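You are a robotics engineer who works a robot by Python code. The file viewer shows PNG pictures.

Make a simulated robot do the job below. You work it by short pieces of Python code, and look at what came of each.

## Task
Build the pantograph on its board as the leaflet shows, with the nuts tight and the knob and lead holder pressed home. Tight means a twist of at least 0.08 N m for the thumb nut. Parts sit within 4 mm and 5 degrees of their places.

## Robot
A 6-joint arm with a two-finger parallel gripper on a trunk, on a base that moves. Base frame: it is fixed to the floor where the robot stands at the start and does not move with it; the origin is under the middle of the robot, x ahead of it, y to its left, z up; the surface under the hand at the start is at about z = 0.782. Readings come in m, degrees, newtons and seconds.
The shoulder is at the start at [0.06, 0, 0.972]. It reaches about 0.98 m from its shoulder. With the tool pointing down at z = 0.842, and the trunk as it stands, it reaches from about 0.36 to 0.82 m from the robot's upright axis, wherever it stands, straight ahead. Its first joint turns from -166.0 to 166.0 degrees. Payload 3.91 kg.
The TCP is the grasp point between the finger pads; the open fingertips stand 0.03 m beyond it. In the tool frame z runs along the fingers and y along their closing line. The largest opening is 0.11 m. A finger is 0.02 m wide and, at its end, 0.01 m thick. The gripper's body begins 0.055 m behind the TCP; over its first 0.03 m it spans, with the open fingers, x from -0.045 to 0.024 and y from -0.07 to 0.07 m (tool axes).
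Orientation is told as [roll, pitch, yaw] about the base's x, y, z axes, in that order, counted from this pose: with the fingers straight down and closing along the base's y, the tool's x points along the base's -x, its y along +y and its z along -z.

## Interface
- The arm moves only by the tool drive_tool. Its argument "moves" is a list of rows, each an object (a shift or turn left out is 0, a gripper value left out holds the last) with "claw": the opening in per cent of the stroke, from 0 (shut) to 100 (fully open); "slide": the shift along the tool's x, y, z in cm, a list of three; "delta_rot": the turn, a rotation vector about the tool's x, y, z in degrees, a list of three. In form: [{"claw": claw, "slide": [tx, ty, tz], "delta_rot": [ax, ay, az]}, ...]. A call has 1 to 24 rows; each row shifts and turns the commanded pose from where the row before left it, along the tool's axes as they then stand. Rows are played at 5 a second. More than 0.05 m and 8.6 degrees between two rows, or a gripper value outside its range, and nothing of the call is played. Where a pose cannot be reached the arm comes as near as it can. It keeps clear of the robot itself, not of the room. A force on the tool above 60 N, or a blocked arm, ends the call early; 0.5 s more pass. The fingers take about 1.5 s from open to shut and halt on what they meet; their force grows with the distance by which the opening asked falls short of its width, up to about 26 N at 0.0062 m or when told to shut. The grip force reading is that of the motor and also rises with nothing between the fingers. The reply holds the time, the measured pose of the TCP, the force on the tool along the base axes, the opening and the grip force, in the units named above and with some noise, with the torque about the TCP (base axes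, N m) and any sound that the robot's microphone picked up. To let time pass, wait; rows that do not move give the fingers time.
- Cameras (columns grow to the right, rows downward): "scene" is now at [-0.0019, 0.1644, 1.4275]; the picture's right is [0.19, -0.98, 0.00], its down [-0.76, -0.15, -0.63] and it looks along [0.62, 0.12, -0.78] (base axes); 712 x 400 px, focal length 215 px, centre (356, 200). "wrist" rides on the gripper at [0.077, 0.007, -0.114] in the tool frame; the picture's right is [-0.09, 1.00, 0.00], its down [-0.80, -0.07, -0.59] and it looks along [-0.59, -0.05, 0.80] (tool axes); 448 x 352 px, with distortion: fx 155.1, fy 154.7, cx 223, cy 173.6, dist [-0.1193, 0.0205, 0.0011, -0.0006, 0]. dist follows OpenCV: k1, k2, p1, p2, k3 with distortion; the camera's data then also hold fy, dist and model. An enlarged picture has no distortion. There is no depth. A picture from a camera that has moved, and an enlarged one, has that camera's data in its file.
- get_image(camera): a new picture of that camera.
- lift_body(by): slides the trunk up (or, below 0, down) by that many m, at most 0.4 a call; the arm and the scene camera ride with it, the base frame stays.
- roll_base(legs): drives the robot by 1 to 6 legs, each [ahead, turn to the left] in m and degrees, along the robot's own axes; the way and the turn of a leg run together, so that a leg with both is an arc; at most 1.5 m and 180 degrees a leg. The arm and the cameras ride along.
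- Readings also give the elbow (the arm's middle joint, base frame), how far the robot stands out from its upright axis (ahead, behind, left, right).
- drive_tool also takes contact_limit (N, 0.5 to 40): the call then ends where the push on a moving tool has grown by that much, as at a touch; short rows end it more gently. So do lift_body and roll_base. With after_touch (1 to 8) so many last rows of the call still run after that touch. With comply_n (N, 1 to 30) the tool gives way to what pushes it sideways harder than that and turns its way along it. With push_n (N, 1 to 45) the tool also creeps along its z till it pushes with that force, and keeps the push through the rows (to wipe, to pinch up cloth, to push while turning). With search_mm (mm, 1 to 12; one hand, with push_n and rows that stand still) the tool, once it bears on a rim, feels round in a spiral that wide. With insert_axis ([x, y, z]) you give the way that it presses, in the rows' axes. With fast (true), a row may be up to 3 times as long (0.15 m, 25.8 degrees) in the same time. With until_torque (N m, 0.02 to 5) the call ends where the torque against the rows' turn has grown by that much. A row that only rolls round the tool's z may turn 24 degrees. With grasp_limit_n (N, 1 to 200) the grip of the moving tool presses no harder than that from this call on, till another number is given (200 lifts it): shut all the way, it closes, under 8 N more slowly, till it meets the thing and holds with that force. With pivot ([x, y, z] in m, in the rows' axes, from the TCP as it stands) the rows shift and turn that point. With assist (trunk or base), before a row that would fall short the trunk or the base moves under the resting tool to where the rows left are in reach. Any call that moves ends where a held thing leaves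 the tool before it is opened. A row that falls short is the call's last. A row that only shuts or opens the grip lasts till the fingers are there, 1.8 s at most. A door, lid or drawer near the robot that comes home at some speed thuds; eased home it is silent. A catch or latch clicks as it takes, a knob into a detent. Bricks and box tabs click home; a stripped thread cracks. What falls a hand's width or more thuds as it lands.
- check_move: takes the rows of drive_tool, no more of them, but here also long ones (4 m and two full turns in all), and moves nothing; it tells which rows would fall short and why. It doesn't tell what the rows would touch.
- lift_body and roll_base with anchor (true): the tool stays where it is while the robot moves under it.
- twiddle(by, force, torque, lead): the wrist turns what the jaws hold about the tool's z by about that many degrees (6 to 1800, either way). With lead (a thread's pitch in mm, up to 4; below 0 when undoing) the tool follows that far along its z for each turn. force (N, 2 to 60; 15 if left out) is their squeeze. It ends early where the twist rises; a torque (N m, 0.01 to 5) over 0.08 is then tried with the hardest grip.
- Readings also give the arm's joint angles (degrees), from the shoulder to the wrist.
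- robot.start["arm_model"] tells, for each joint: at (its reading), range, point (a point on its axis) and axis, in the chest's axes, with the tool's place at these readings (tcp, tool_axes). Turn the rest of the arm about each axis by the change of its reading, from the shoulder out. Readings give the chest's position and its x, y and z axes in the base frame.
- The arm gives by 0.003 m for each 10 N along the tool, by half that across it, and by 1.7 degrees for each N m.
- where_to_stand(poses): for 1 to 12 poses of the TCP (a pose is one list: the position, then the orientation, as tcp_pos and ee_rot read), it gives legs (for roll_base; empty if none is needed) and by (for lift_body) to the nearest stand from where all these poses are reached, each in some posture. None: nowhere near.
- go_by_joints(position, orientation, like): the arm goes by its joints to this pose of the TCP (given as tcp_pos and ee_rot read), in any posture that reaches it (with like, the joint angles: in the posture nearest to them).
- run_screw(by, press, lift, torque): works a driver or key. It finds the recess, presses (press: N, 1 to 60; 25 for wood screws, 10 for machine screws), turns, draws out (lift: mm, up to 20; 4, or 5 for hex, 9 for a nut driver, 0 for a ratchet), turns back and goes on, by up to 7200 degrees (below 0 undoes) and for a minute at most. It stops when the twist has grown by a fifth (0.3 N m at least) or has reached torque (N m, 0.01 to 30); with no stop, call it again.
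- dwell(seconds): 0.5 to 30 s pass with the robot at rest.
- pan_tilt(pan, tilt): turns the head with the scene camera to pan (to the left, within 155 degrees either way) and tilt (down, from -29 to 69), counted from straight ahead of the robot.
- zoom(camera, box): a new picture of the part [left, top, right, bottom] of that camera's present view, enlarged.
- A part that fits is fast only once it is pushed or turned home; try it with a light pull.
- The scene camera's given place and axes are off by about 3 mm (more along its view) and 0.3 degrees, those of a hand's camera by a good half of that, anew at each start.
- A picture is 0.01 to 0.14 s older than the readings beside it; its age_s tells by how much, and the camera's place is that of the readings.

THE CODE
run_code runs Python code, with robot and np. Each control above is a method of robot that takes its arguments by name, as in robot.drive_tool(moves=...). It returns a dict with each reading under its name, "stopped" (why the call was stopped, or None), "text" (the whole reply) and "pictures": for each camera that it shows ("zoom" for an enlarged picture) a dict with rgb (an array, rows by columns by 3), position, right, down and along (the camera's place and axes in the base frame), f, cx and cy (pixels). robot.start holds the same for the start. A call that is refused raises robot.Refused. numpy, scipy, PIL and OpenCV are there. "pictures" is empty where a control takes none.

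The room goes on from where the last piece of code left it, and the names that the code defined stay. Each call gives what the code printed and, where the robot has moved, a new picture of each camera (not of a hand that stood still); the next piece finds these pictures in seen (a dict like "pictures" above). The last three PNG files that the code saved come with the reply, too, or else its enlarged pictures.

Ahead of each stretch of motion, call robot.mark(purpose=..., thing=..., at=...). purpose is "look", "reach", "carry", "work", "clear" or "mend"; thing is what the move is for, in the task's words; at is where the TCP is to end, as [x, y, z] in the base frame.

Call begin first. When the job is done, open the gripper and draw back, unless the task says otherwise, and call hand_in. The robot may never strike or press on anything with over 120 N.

Request:
begin()

```text
The code runs in /workdir/runs/start0.
time_s: 0.0
tcp_pos: [0.2842, 0.3061, 1.1423]
ee_rot: [0.1, 0.1, 0.0]
contact_force: [-0.2, 0.5, 0.8]
ft_torque: [-0.05, 0.0, 0.0]
width: 0.1101
grasp_force: 0.0
joint angles: [-53.7, -4.2, 0.0, 104.2, 0.0, 80.1, 53.7]
elbow: [0.0663, 0.0043, 1.3736]
trunk travel left (down, up): [-0.397, 0.213]
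robot x, y, heading: [-0.0003, 0.0027, -0.1]
stands out: [0.339, 0.26, 0.376, 0.263]
chest position: [-0.0001, -0.0003, 0.9714]
chest axes: [[1.0, 0.0, 0.0], [0.0, 1.0, 0.0], [0.0, 0.0, 1.0]]
head pan, tilt: [10.8, 51.1]
at 0 s; pictures: scene, wrist
```

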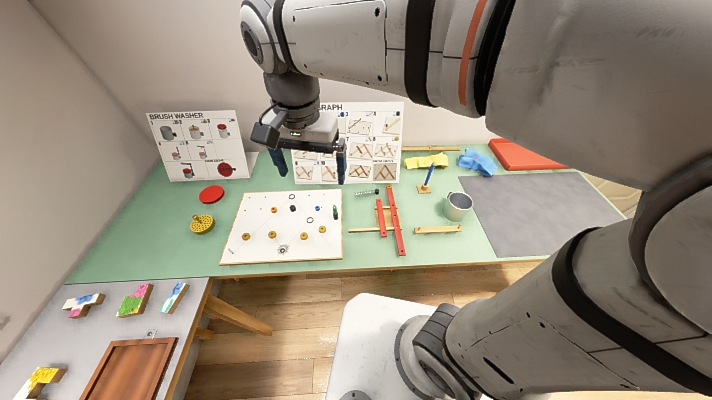

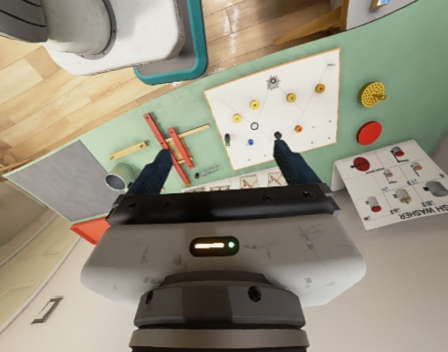

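```python
from PIL import Image
import cv2, json
print(robot.start.keys())
print(robot.start['arm_model'])
def sv(p,name):
    Image.fromarray(p['rgb']).save(name)
r=robot.zoom(camera='scene',box=[285,95,410,190]); 
print(r['text']); z=r['pictures']['zoom']; print({k:(v if k!='rgb' else v.shape) for k,v in z.items()})
sv(z,'a.png')
r=robot.zoom(camera='scene',box=[212,180,352,272]); z2=r['pictures']['zoom']; sv(z2,'b.png')
r=robot.zoom(camera='scene',box=[340,170,480,265]); z3=r['pictures']['zoom']; sv(z3,'c.png')
```

```text
dict_keys(['stopped', 'text', 'time_s', 'tcp_pos', 'ee_rot', 'contact_force', 'ft_torque', 'width', 'grasp_force', 'joint angles', 'elbow', 'trunk travel left (down, up)', 'robot x, y, heading', 'stands out', 'chest position', 'chest axes', 'head pan, tilt', 'pictures', 'arm_model'])
{'at': [-53.73, -4.24, 0.0, 104.19, 0.0, 80.05, 53.73], 'range': [[-164.0, 164.0], [-84.0, 118.0], [0.0, 0.0], [2.0, 147.0], [-164.0, 164.0], [-115.0, 115.0], [-172.0, 172.0]], 'point': [[0.06, 0.0, -0.1598], [0.06, 0.0, 0.0002], [0.0547, -0.0072, 0.1198], [0.0648, 0.0065, 0.4019], [0.1376, 0.1058, 0.4186], [0.2842, 0.3056, 0.3752], [0.2842, 0.3056, 0.3052]], 'axis': [[0.0, 0.0, -1.0], [-0.8062, 0.5916, 0.0], [0.0, 0.0, 0.0], [-0.8062, 0.5916, 0.0], [0.5827, 0.7941, -0.1727], [-0.8062, 0.5916, 0.0], [0.0, 0.0, -1.0]], 'slides': [False, False, False, False, False, False, False], 'tcp': [0.2842, 0.3056, 0.1702], 'tool_axes': [[-1.0, 0.0, 0.0], [0.0, 1.0, 0.0], [0.0, 0.0, -1.0]]}
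4.21 times; it has an f, cx and cy of its own
{'position': array([-0.0019,  0.1644,  1.4275]), 'right': array([ 0.1881, -0.9822,  0.    ]), 'down': array([-0.7646, -0.1465, -0.6276]), 'along': array([ 0.6164,  0.118 , -0.7785]), 'f': 905.1, 'cx': 391.8, 'cy': 442.1, 'age_s': 0.042, 'rgb': (400, 712, 3)}
at 0 s; pictures: a.png, b.png, c.png
```

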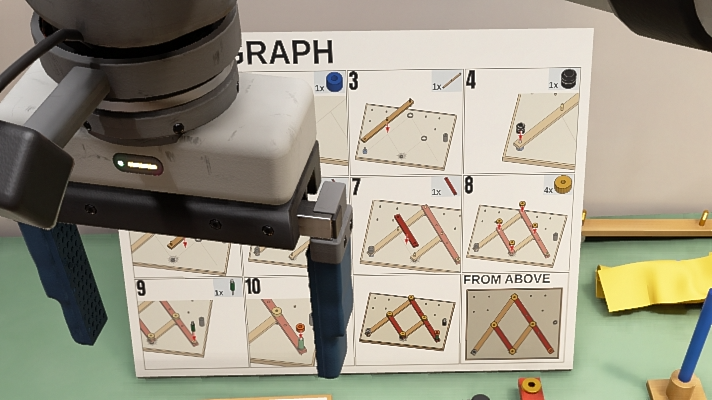

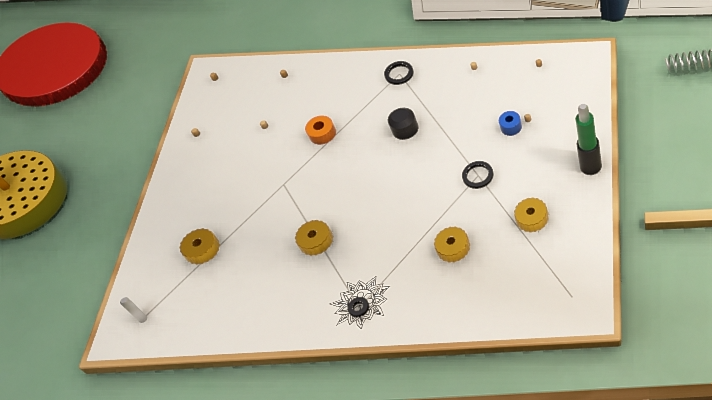

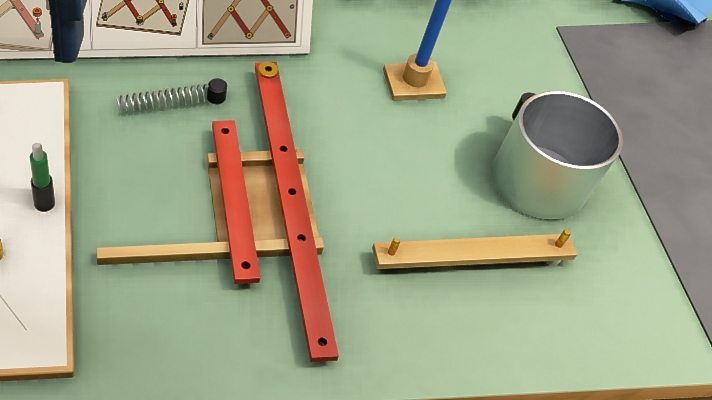

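```python
def zm(cam,box,name,scale=1):
    r=robot.zoom(camera=cam,box=box); z=r['pictures']['zoom']
    im=Image.fromarray(z['rgb'])
    if scale!=1: im=im.resize((int(im.width*scale),int(im.height*scale)),Image.LANCZOS)
    im.save(name); return z
z=zm('scene',[343,108,405,155],'a.png',2)
z=zm('scene',[343,140,405,187],'b.png',2)
z=zm('scene',[395,130,515,197],'c.png',2)
```

```text
at 0 s; pictures: a.png, b.png, c.png
```

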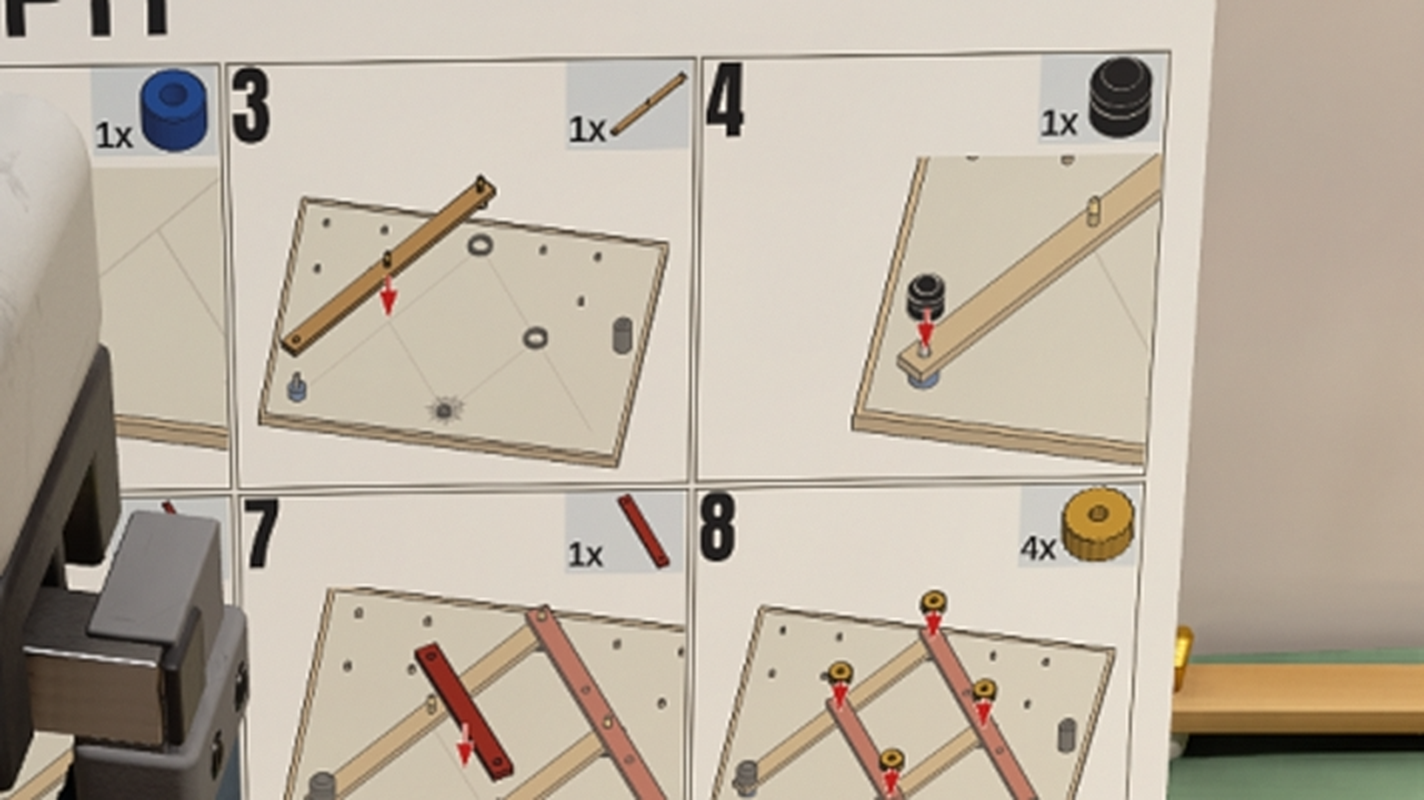

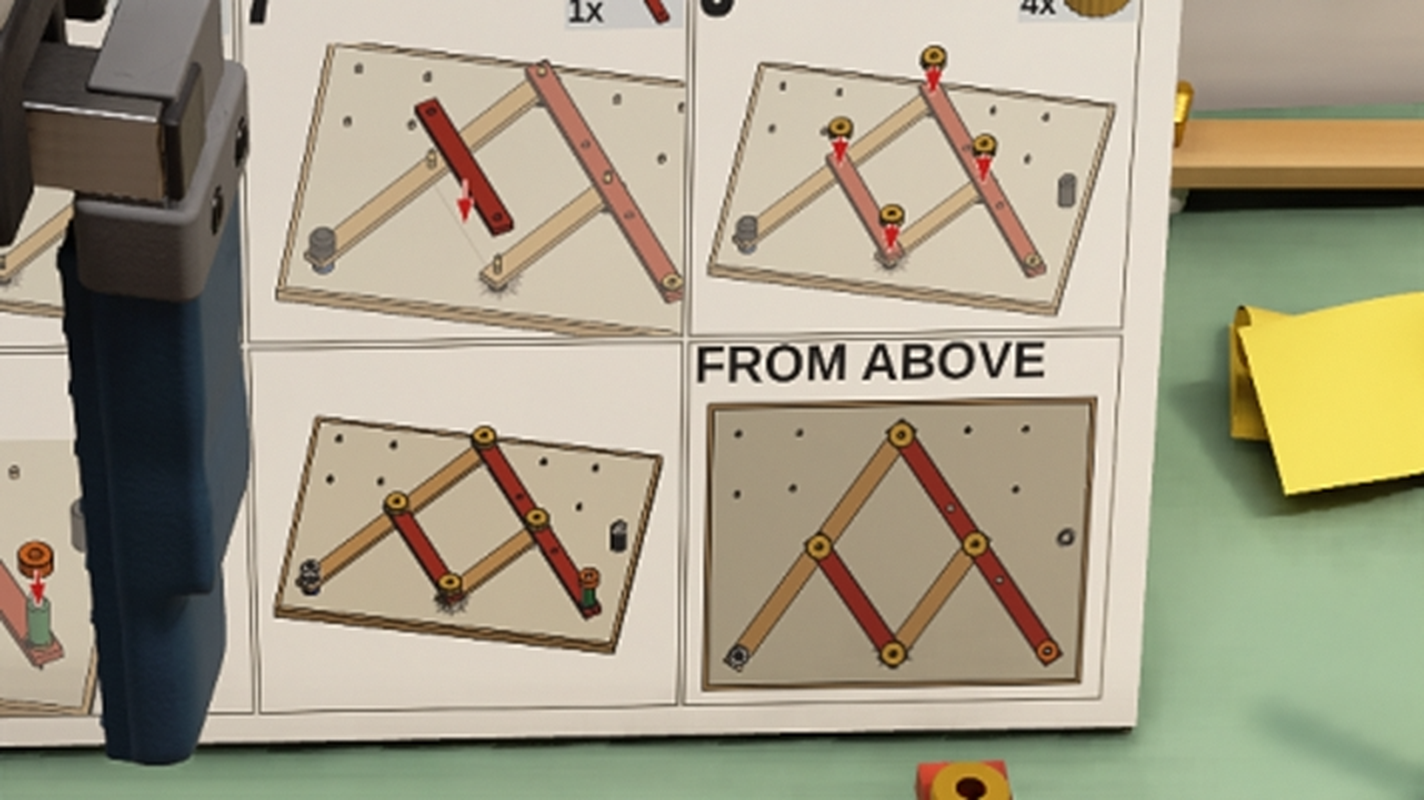

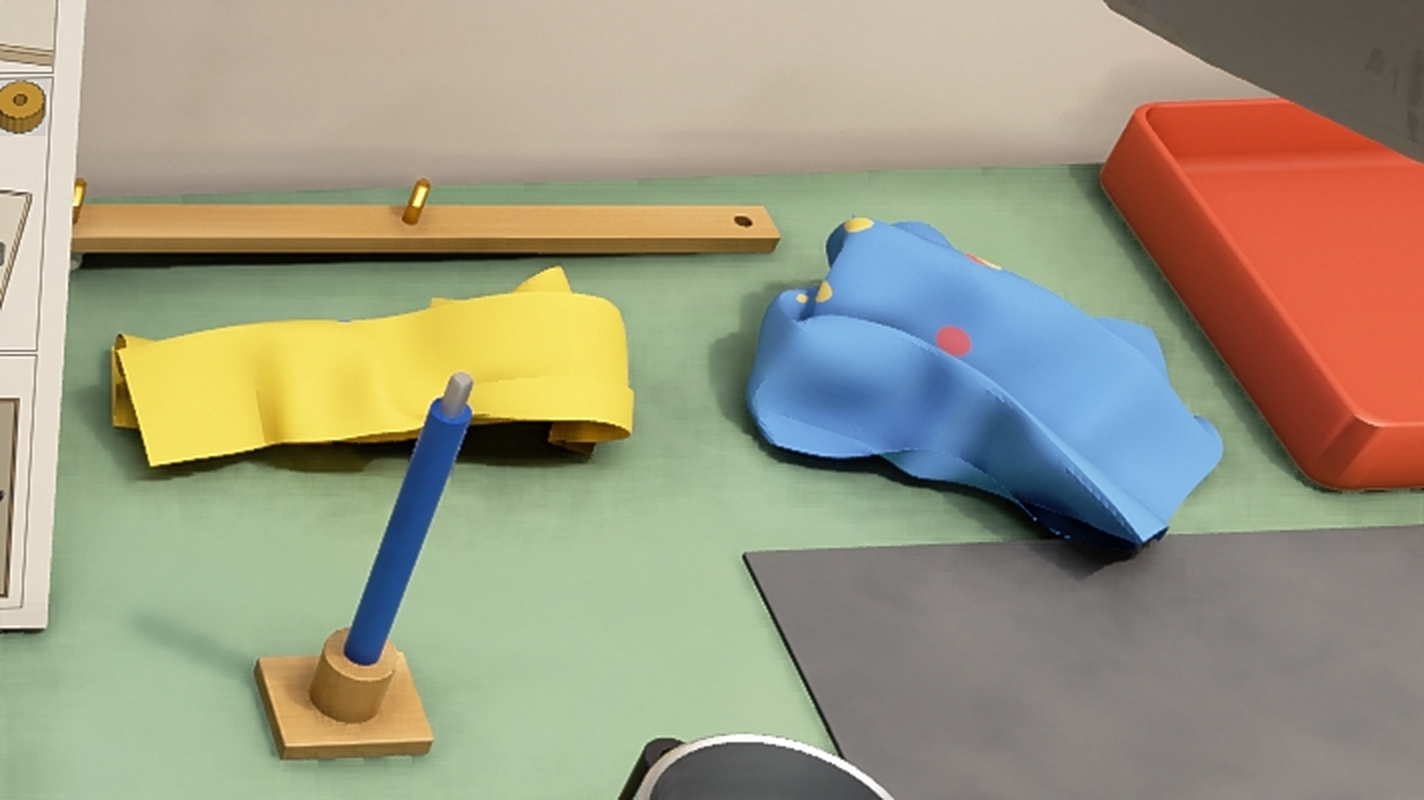

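```python
def ray(p,u,v):
    d=np.array(p['along'])+np.array(p['right'])*(u-p['cx'])/p['f']+np.array(p['down'])*(v-p['cy'])/p.get('fy',p['f'])
    return np.array(p['position']),d/np.linalg.norm(d)
def hit(p,u,v,z):
    o,d=ray(p,u,v); return o+d*(z-o[2])/d[2]
def proj(p,X):
    X=np.atleast_2d(np.array(X,float))-np.array(p['position'])
    a=X@np.array(p['along'])
    return np.stack([p['cx']+p['f']*(X@np.array(p['right']))/a,p['cy']+p.get('fy',p['f'])*(X@np.array(p['down']))/a],1).squeeze()
def tri(obs):
    A=np.zeros((3,3));b=np.zeros(3);R=[]
    for p,u,v in obs:
        o,d=ray(p,u,v);M=np.eye(3)-np.outer(d,d);A+=M;b+=M@o;R.append((M,o))
    X=np.linalg.solve(A,b)
    return X,[round(float(np.linalg.norm(M@(X-o)))*1000,2) for M,o in R]
np.set_printoptions(precision=4,suppress=True)
S1=zm('scene',[215,205,310,268],'a.png',2)
S2=zm('scene',[262,184,357,250],'b.png',2)
W1=zm('wrist',[200,45,345,170],'c.png',3)
for p in (S1,S2,W1): print({k:(v if k!='rgb' else v.shape) for k,v in p.items()})
```

```text
{'position': array([-0.0019,  0.1644,  1.4275]), 'right': array([ 0.1881, -0.9822,  0.    ]), 'down': array([-0.7646, -0.1465, -0.6276]), 'along': array([ 0.6164,  0.118 , -0.7785]), 'f': 1364.8, 'cx': 949.7, 'cy': -31.7, 'age_s': 0.042, 'rgb': (400, 712, 3)}
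{'position': array([-0.0019,  0.1644,  1.4275]), 'right': array([ 0.1881, -0.9822,  0.    ]), 'down': array([-0.7646, -0.1465, -0.6276]), 'along': array([ 0.6164,  0.118 , -0.7785]), 'f': 1302.7, 'cx': 637.8, 'cy': 97.0, 'age_s': 0.042, 'rgb': (400, 712, 3)}
{'position': array([0.2062, 0.3121, 1.2559]), 'right': array([ 0.0865,  0.9962, -0.0012]), 'down': array([ 0.8005, -0.0687,  0.5954]), 'along': array([ 0.5931, -0.0525, -0.8034]), 'f': 366.6, 'cx': 83.3, 'cy': 360.5, 'age_s': 0.029, 'rgb': (352, 448, 3)}
at 0 s; pictures: a.png, b.png, c.png
```

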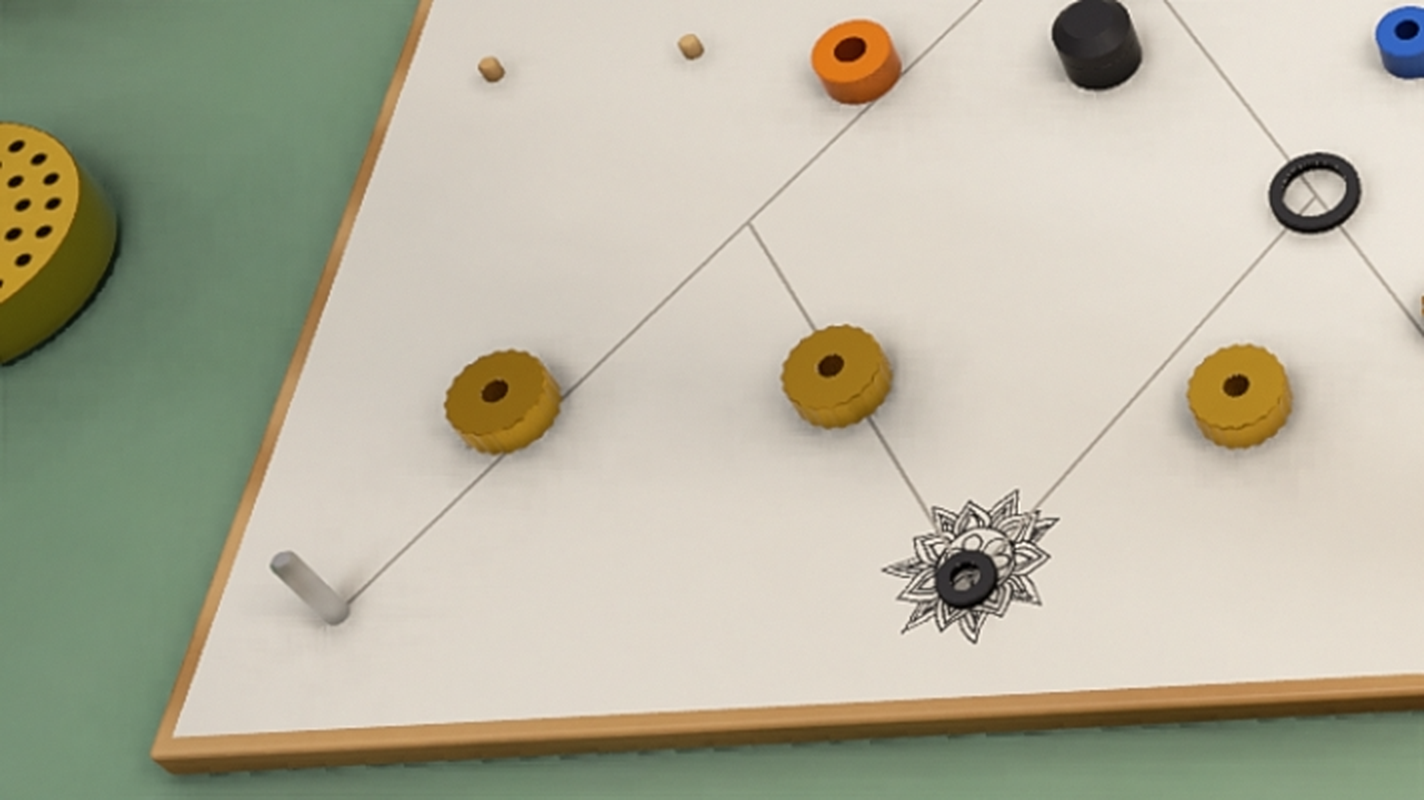

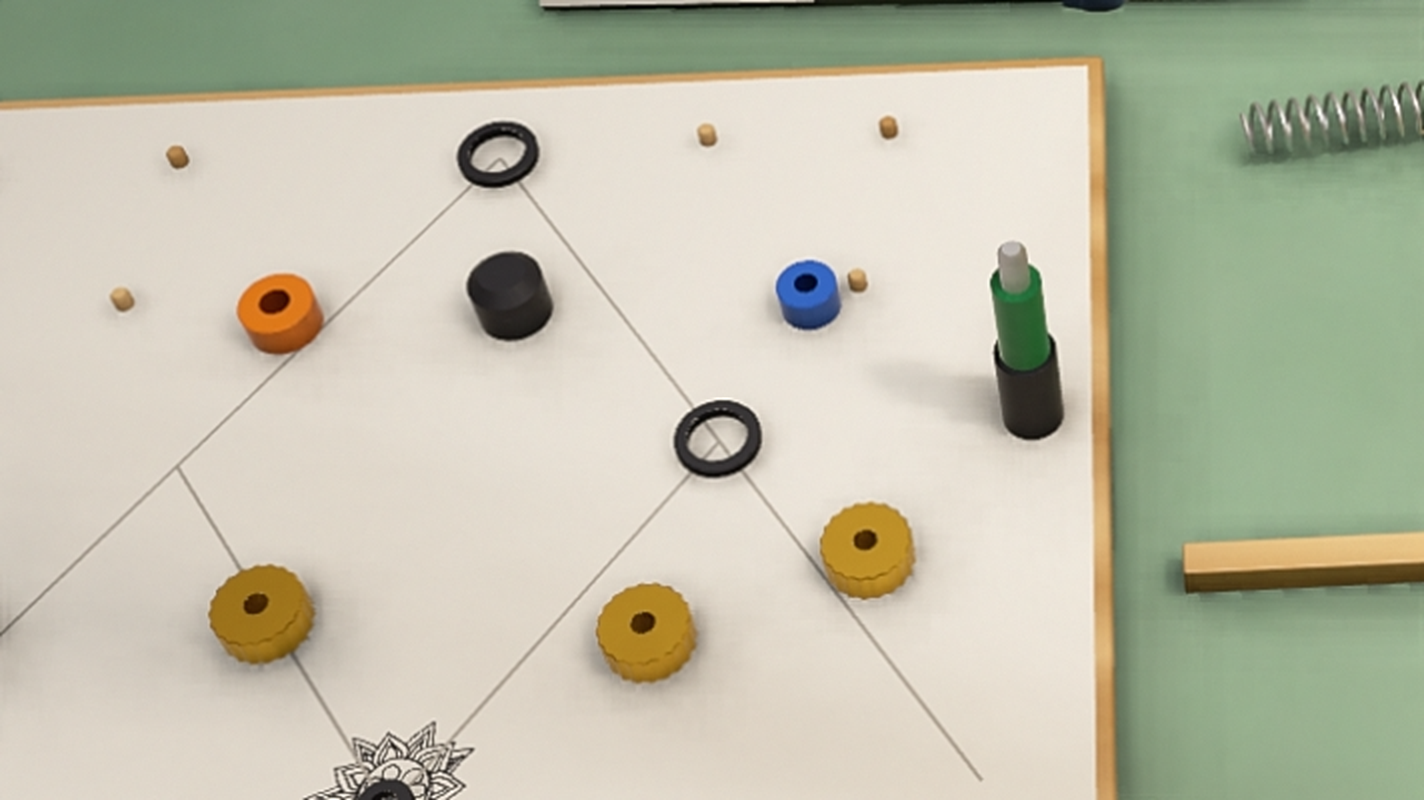

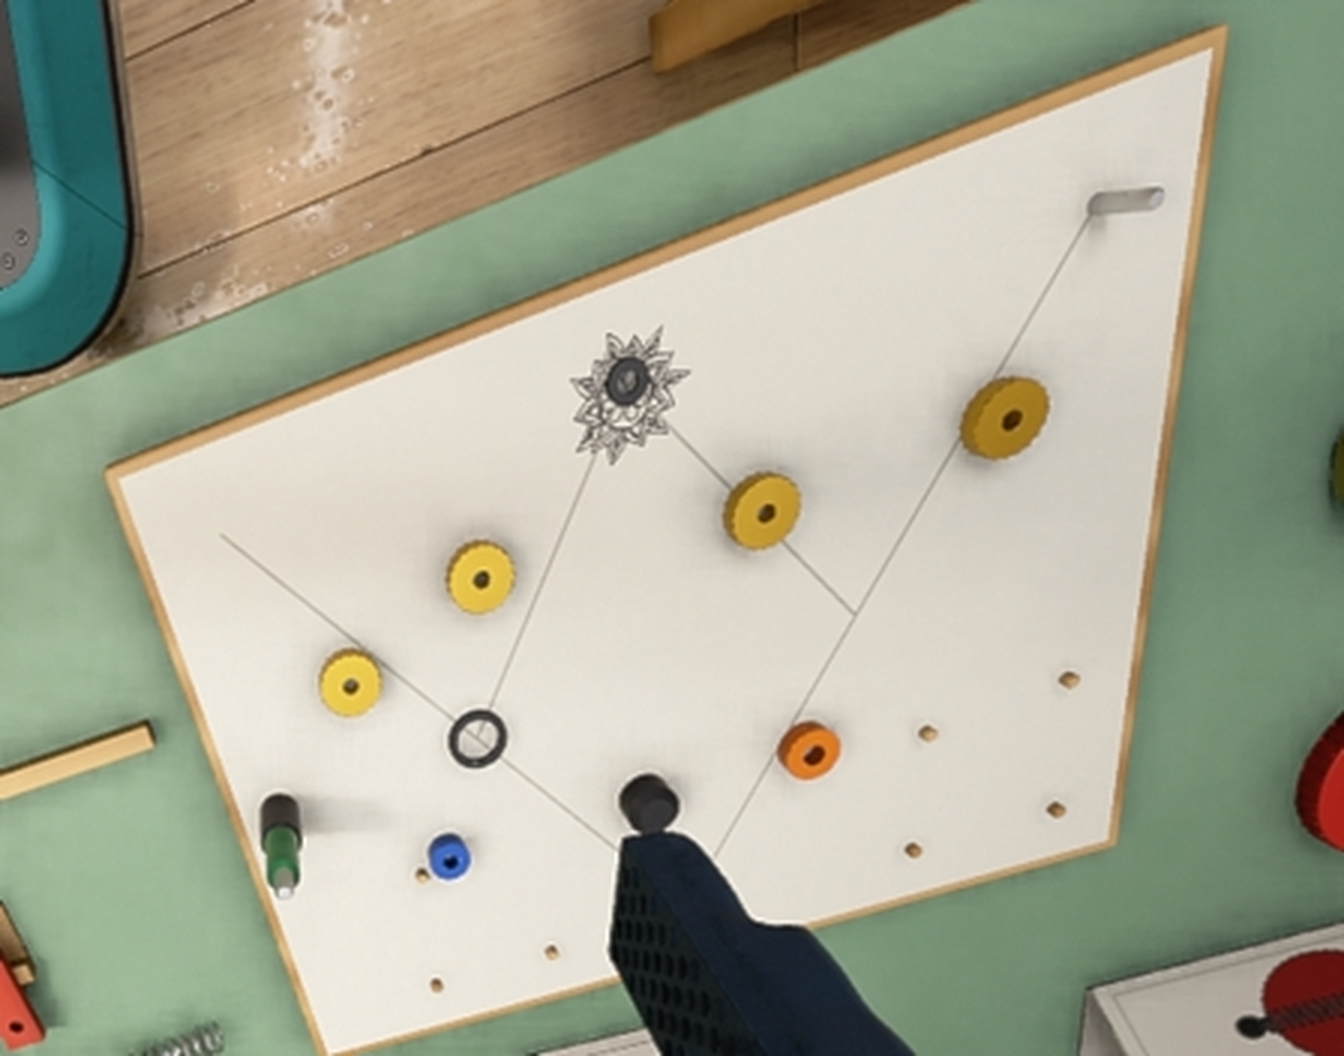

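```python
def U(p,u,v,s): return (p,(u+0.5)/s-0.5,(v+0.5)/s-0.5)
pts={
'post_base':[U(S1,337,612,2),U(W1,1097,205,3)],
'post_top':[U(S1,281,560,2),U(W1,1156,197,3)],
'corner_paper_FL':[U(S1,173,737,2),U(W1,1213,49,3)],
'junction':[U(S1,750,222,2),U(W1,857,614,3)],
'nut1':[U(S1,494,390,2),U(W1,1012,419,3)],
'nut2':[U(S1,831,365,2),U(W1,767,512,3)],
'nut3':[U(S1,1236,384,2),U(W1,481,579,3)],
'nut4':[U(S2,865,539,2),U(W1,350,685,3)],
'orange':[U(S2,274,300,2),U(W1,815,754,3)],
'blue':[U(S2,805,282,2),U(W1,450,862,3)],
'knob':[U(S2,505,274,2),U(W1,654,809,3)],
'ringR':[U(S2,718,441,2),U(W1,478,736,3)],
'ringT':[U(S1,965,575,2),U(W1,629,381,3)],
'lineend':[U(S2,982,779,2),U(W1,220,534,3)],
'lead_top':[U(S2,1011,249,2),U(W1,284,889,3)],
'lead_base':[U(S2,1033,413,2),U(W1,280,812,3)],
'peg5':[U(S2,856,275,2),U(W1,421,877,3)],
}
P={}
for k,v in pts.items():
    X,e=tri(v);P[k]=X;print(k,X,e, hit(*v[0],0.794), hit(*v[1],0.794))
print('apex',hit(*U(S2,500,159,2),0.794))
```

```text
post_base [0.2126 0.5904 0.8018] [4.81, 4.81] [0.215  0.6015 0.794 ] [0.2138 0.5896 0.794 ]
post_top [0.2118 0.5898 0.8314] [4.94, 4.94] [0.2252 0.6229 0.794 ] [0.2133 0.6081 0.794 ]
corner_paper_FL [0.1771 0.6146 0.7975] [4.72, 4.72] [0.178  0.6228 0.794 ] [0.1779 0.6113 0.794 ]
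junction [0.3293 0.5337 0.8177] [3.66, 3.66] [0.3414 0.5521 0.794 ] [0.3371 0.5417 0.794 ]
nut1 [0.269  0.572  0.8193] [4.8, 4.8] [0.2799 0.5947 0.794 ] [0.2737 0.5814 0.794 ]
nut2 [0.2892 0.4896 0.8262] [3.64, 3.64] [0.3036 0.5109 0.794 ] [0.2969 0.4991 0.794 ]
nut3 [0.3017 0.3882 0.8298] [2.42, 2.42] [0.3183 0.4037 0.794 ] [0.3112 0.3925 0.794 ]
nut4 [0.335  0.3389 0.8315] [1.33, 1.33] [0.3552 0.3509 0.794 ] [0.3475 0.3403 0.794 ]
orange [0.3728 0.5175 0.842 ] [3.6, 3.6] [0.4024 0.5504 0.794 ] [0.3936 0.5374 0.794 ]
blue [0.4057 0.3761 0.8434] [1.07, 1.07] [0.4392 0.3947 0.794 ] [0.4305 0.383  0.794 ]
knob [0.3834 0.4518 0.8572] [1.94, 1.94] [0.4249 0.4854 0.794 ] [0.4128 0.4721 0.794 ]
ringR [0.3607 0.3891 0.8261] [1.52, 1.52] [0.379  0.4022 0.794 ] [0.3734 0.3936 0.794 ]
ringT [0.2465 0.4394 0.8151] [3.29, 3.29] [0.2537 0.4521 0.794 ] [0.25   0.4424 0.794 ]
lineend [0.2824 0.2945 0.8128] [1.36, 1.36] [0.29   0.2995 0.794 ] [0.2866 0.2927 0.794 ]
lead_top [0.3847 0.3077 0.9003] [0.48, 0.48] [0.4633 0.3364 0.794 ] [0.4375 0.3068 0.794 ]
lead_base [0.3881 0.3081 0.8218] [0.3, 0.3] [0.4057 0.3148 0.794 ] [0.4    0.3076 0.794 ]
peg5 [0.4143 0.3648 0.838 ] [0.74, 0.74] [0.4447 0.3802 0.794 ] [0.4369 0.3699 0.794 ]
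apex [0.4677 0.5039 0.794 ]
at 0 s; pictures: none, as the robot has not moved
```

```python
S3=zm('scene',[345,180,415,260],'a.png',2)
S4=zm('scene',[400,205,480,250],'b.png',2)
S5=zm('scene',[390,125,475,172],'c.png',2)
for p in (S3,S4,S5): print({k:(v if k!='rgb' else v.shape) for k,v in p.items() if k in('f','cx','cy')})
```

```text
{'f': 1074.8, 'cx': 236.0, 'cy': 100.0}
{'f': 1910.7, 'cx': -390.7, 'cy': -44.4}
{'f': 1800.6, 'cx': -284.8, 'cy': 631.4}
at 0 s; pictures: a.png, b.png, c.png
```

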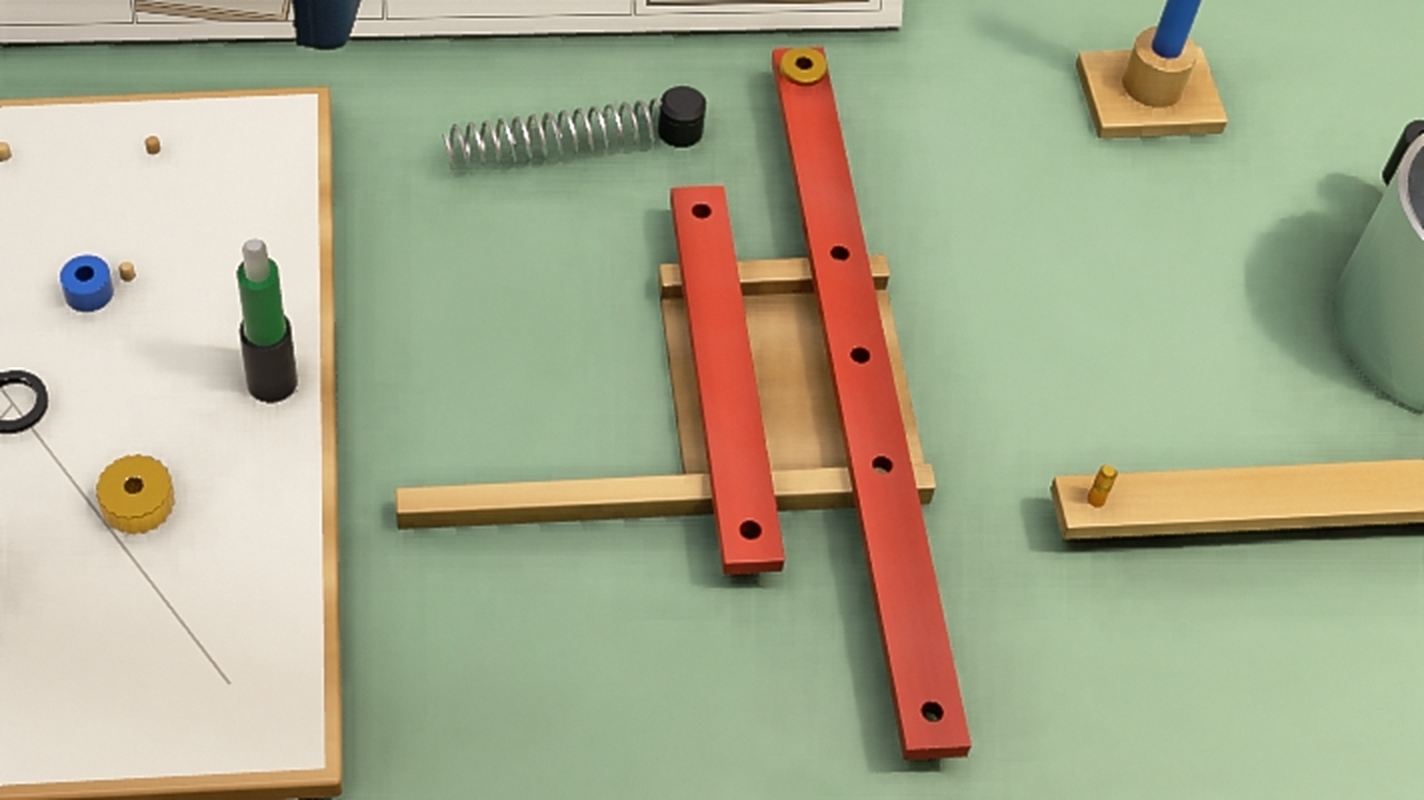

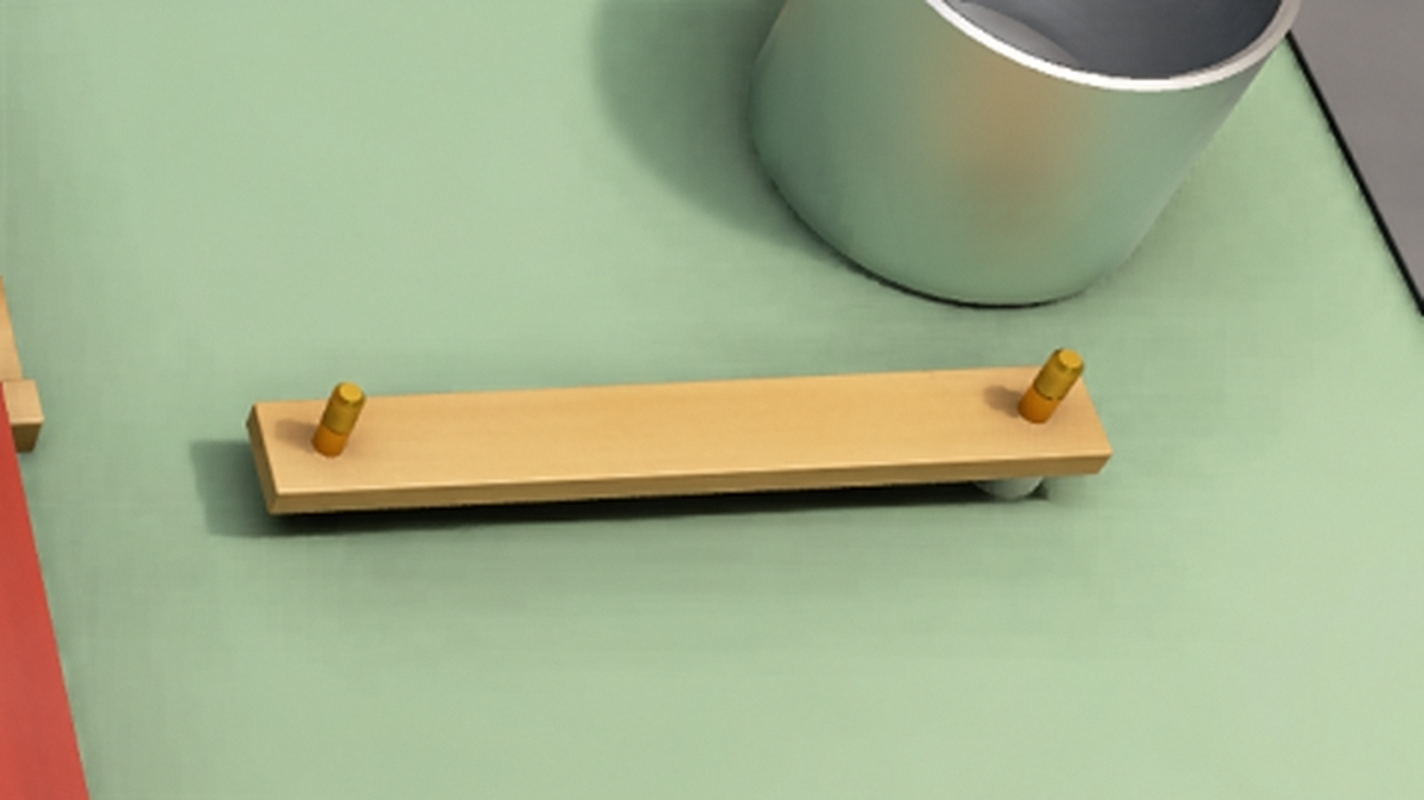

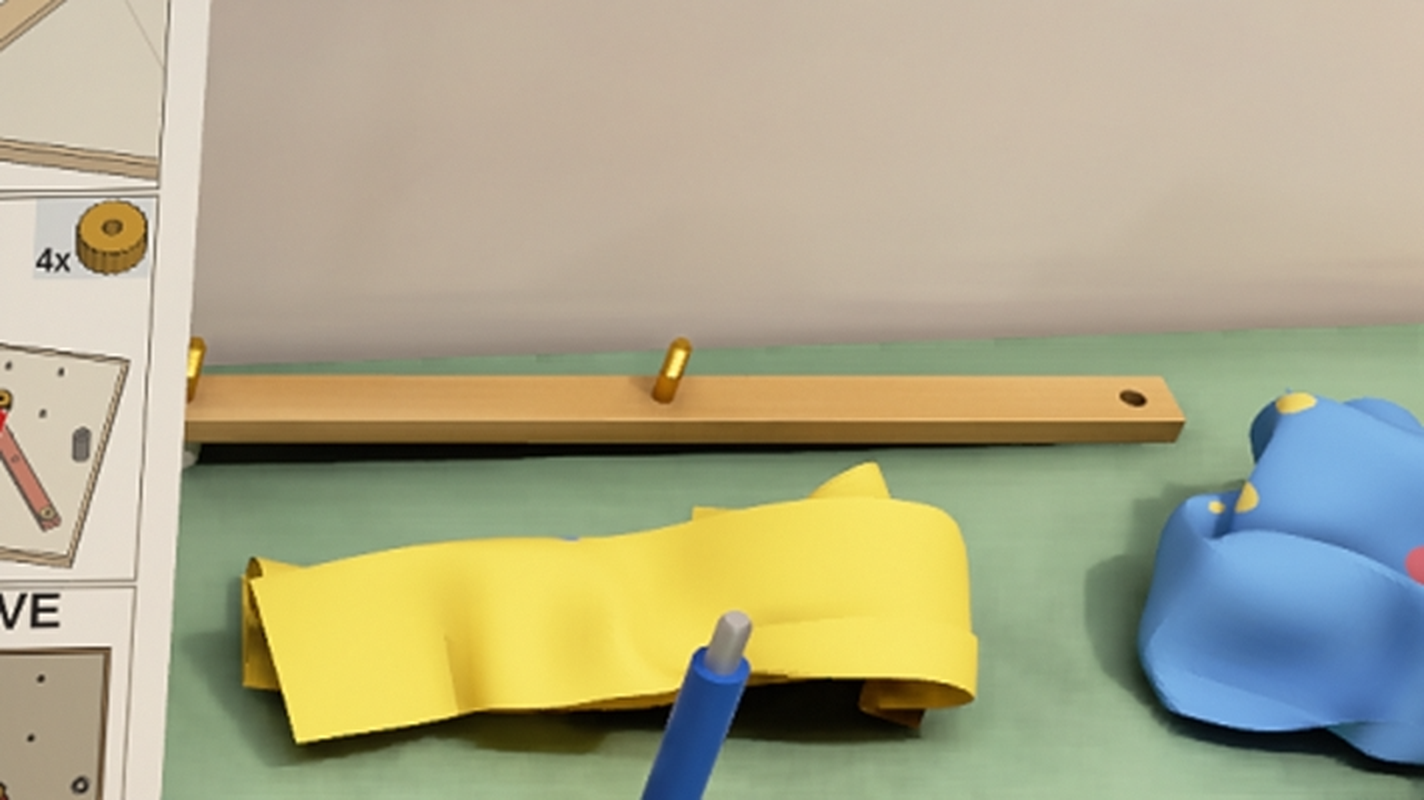

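```python
def H(p,u,v,s,z): return hit(*U(p,u,v,s),z)
print('longwood hole',H(S5,1132,398,2,0.79),'mid',H(S5,664,396,2,0.796),'end',H(S5,185,396,2,0.802))
print('table back',H(S5,400,358,2,0.782),H(S5,1400,326,2,0.782))
print('yellow cloth',H(S5,875,465,2,0.81),H(S5,450,541,2,0.81),H(S5,300,742,2,0.80))
print('shortwood',H(S4,328,443,2,0.802),H(S4,1036,408,2,0.802),H(S4,254,405,2,0.802),H(S4,279,494,2,0.802))
print('shortred',H(S3,701,210,2,0.802),H(S3,750,529,2,0.802))
print('longred',[H(S3,u,v,2,0.802) for u,v in [(804,63),(839,253),(860,354),(882,464),(932,711)]])
print('leaflet br',H(S3,901,27,2,0.782),H(S2,541,8,2,0.782))
print('blue stand',H(S3,1155,90,2,0.79))
zm('scene',[283,200,303,215],'a.png',1)
zm('scene',[367,184,387,199],'b.png',1)
zm('scene',[140,105,255,185],'c.png',2)
```

```text
longwood hole [ 0.901  -0.1512  0.79  ] mid [ 0.8688 -0.0198  0.796 ] end [0.8356 0.1122 0.802 ]
table back [0.8916 0.0505 0.782 ] [ 0.9617 -0.2353  0.782 ]
yellow cloth [ 0.83   -0.0707  0.81  ] [0.7768 0.0409 0.81  ] [0.703  0.0751 0.8   ]
shortwood [0.4061 0.029  0.802 ] [ 0.4392 -0.1033  0.802 ] [0.4119 0.0429 0.802 ] [0.3931 0.0379 0.802 ]
shortred [0.5049 0.1748 0.802 ] [0.3728 0.1421 0.802 ]
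longred [array([0.5863, 0.144 , 0.802 ]), array([0.4944, 0.1226, 0.802 ]), array([0.4507, 0.1116, 0.802 ]), array([0.4065, 0.1007, 0.802 ]), array([0.3184, 0.0789, 0.802 ])]
leaflet br [0.6327 0.1059 0.782 ] [0.542  0.5213 0.782 ]
blue stand [0.6093 0.0052 0.79  ]
at 0 s; pictures: a.png, b.png, c.png
```

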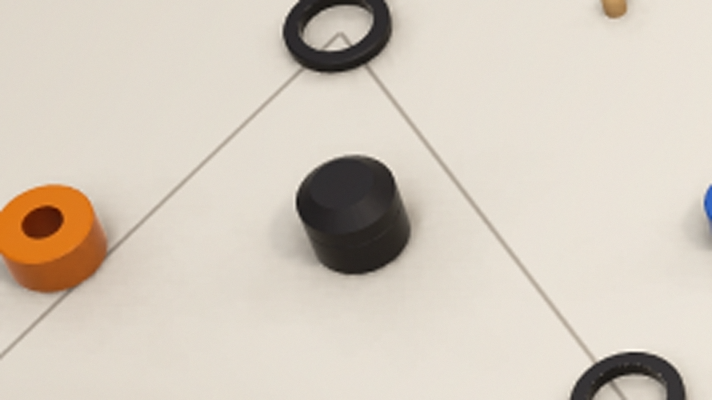

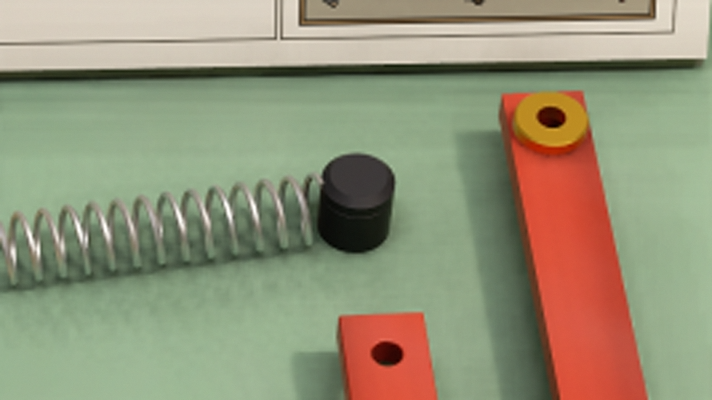

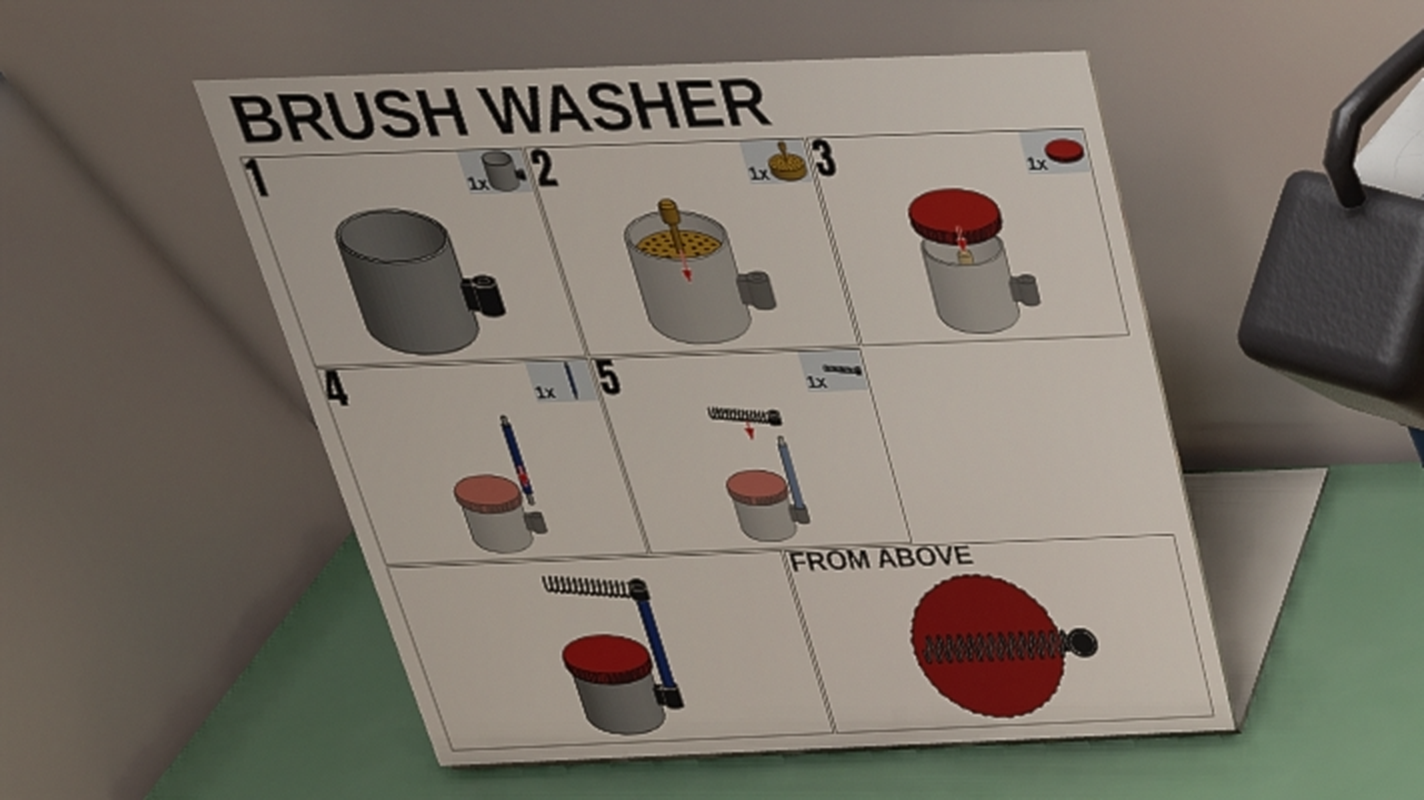

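```python
for i in range(3):
    r=robot.get_image(camera='wrist'); p=r['pictures']['wrist']
    print(r.keys(), r['text'][:200]); print({k:v for k,v in p.items() if k!='rgb'})
print(robot.start['pictures']['wrist']['position'])
print(robot.where_to_stand(poses=[[0.869,-0.02,0.815,0,0,104]])['text'])
print(robot.where_to_stand(poses=[[0.869,-0.02,0.815,0,0,104],[0.288,0.296,0.86,0,0,14],[0.42,-0.04,0.82,0,0,-76],[0.214,0.595,0.83,0,0,14]])['text'])
W2=zm('wrist',[0,90,230,270],'a.png',3)
S6=zm('scene',[380,90,712,280],'b.png',2)
```

```text
dict_keys(['stopped', 'text', 'taken', 'pictures']) taken
{'position': array([0.2062, 0.3121, 1.2559]), 'right': array([ 0.0865,  0.9962, -0.0012]), 'down': array([ 0.8005, -0.0687,  0.5954]), 'along': array([ 0.5931, -0.0525, -0.8034]), 'f': 155.1, 'cx': 223.0, 'cy': 173.6, 'fy': 154.7, 'dist': array([-0.1193,  0.0205,  0.0011, -0.0006,  0.    ]), 'model': 'radial', 'age_s': 0.029}
dict_keys(['stopped', 'text', 'taken', 'pictures']) taken
{'position': array([0.2062, 0.3121, 1.2559]), 'right': array([ 0.0865,  0.9962, -0.0012]), 'down': array([ 0.8005, -0.0687,  0.5954]), 'along': array([ 0.5931, -0.0525, -0.8034]), 'f': 155.1, 'cx': 223.0, 'cy': 173.6, 'fy': 154.7, 'dist': array([-0.1193,  0.0205,  0.0011, -0.0006,  0.    ]), 'model': 'radial', 'age_s': 0.029}
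dict_keys(['stopped', 'text', 'taken', 'pictures']) taken
{'position': array([0.2062, 0.3121, 1.2559]), 'right': array([ 0.0865,  0.9962, -0.0012]), 'down': array([ 0.8005, -0.0687,  0.5954]), 'along': array([ 0.5931, -0.0525, -0.8034]), 'f': 155.1, 'cx': 223.0, 'cy': 173.6, 'fy': 154.7, 'dist': array([-0.1193,  0.0205,  0.0011, -0.0006,  0.    ]), 'model': 'radial', 'age_s': 0.029}
[0.2062 0.3121 1.2559]
legs: [[0.0, -33.7], [0.2704, 0.0], [0.0, 33.7]]
by: -0.1
legs: [[0.0, 45.0], [0.2121, 0.0], [0.0, -45.0]]
by: -0.2
at 0 s; pictures: scene, wrist, a.png, b.png
```

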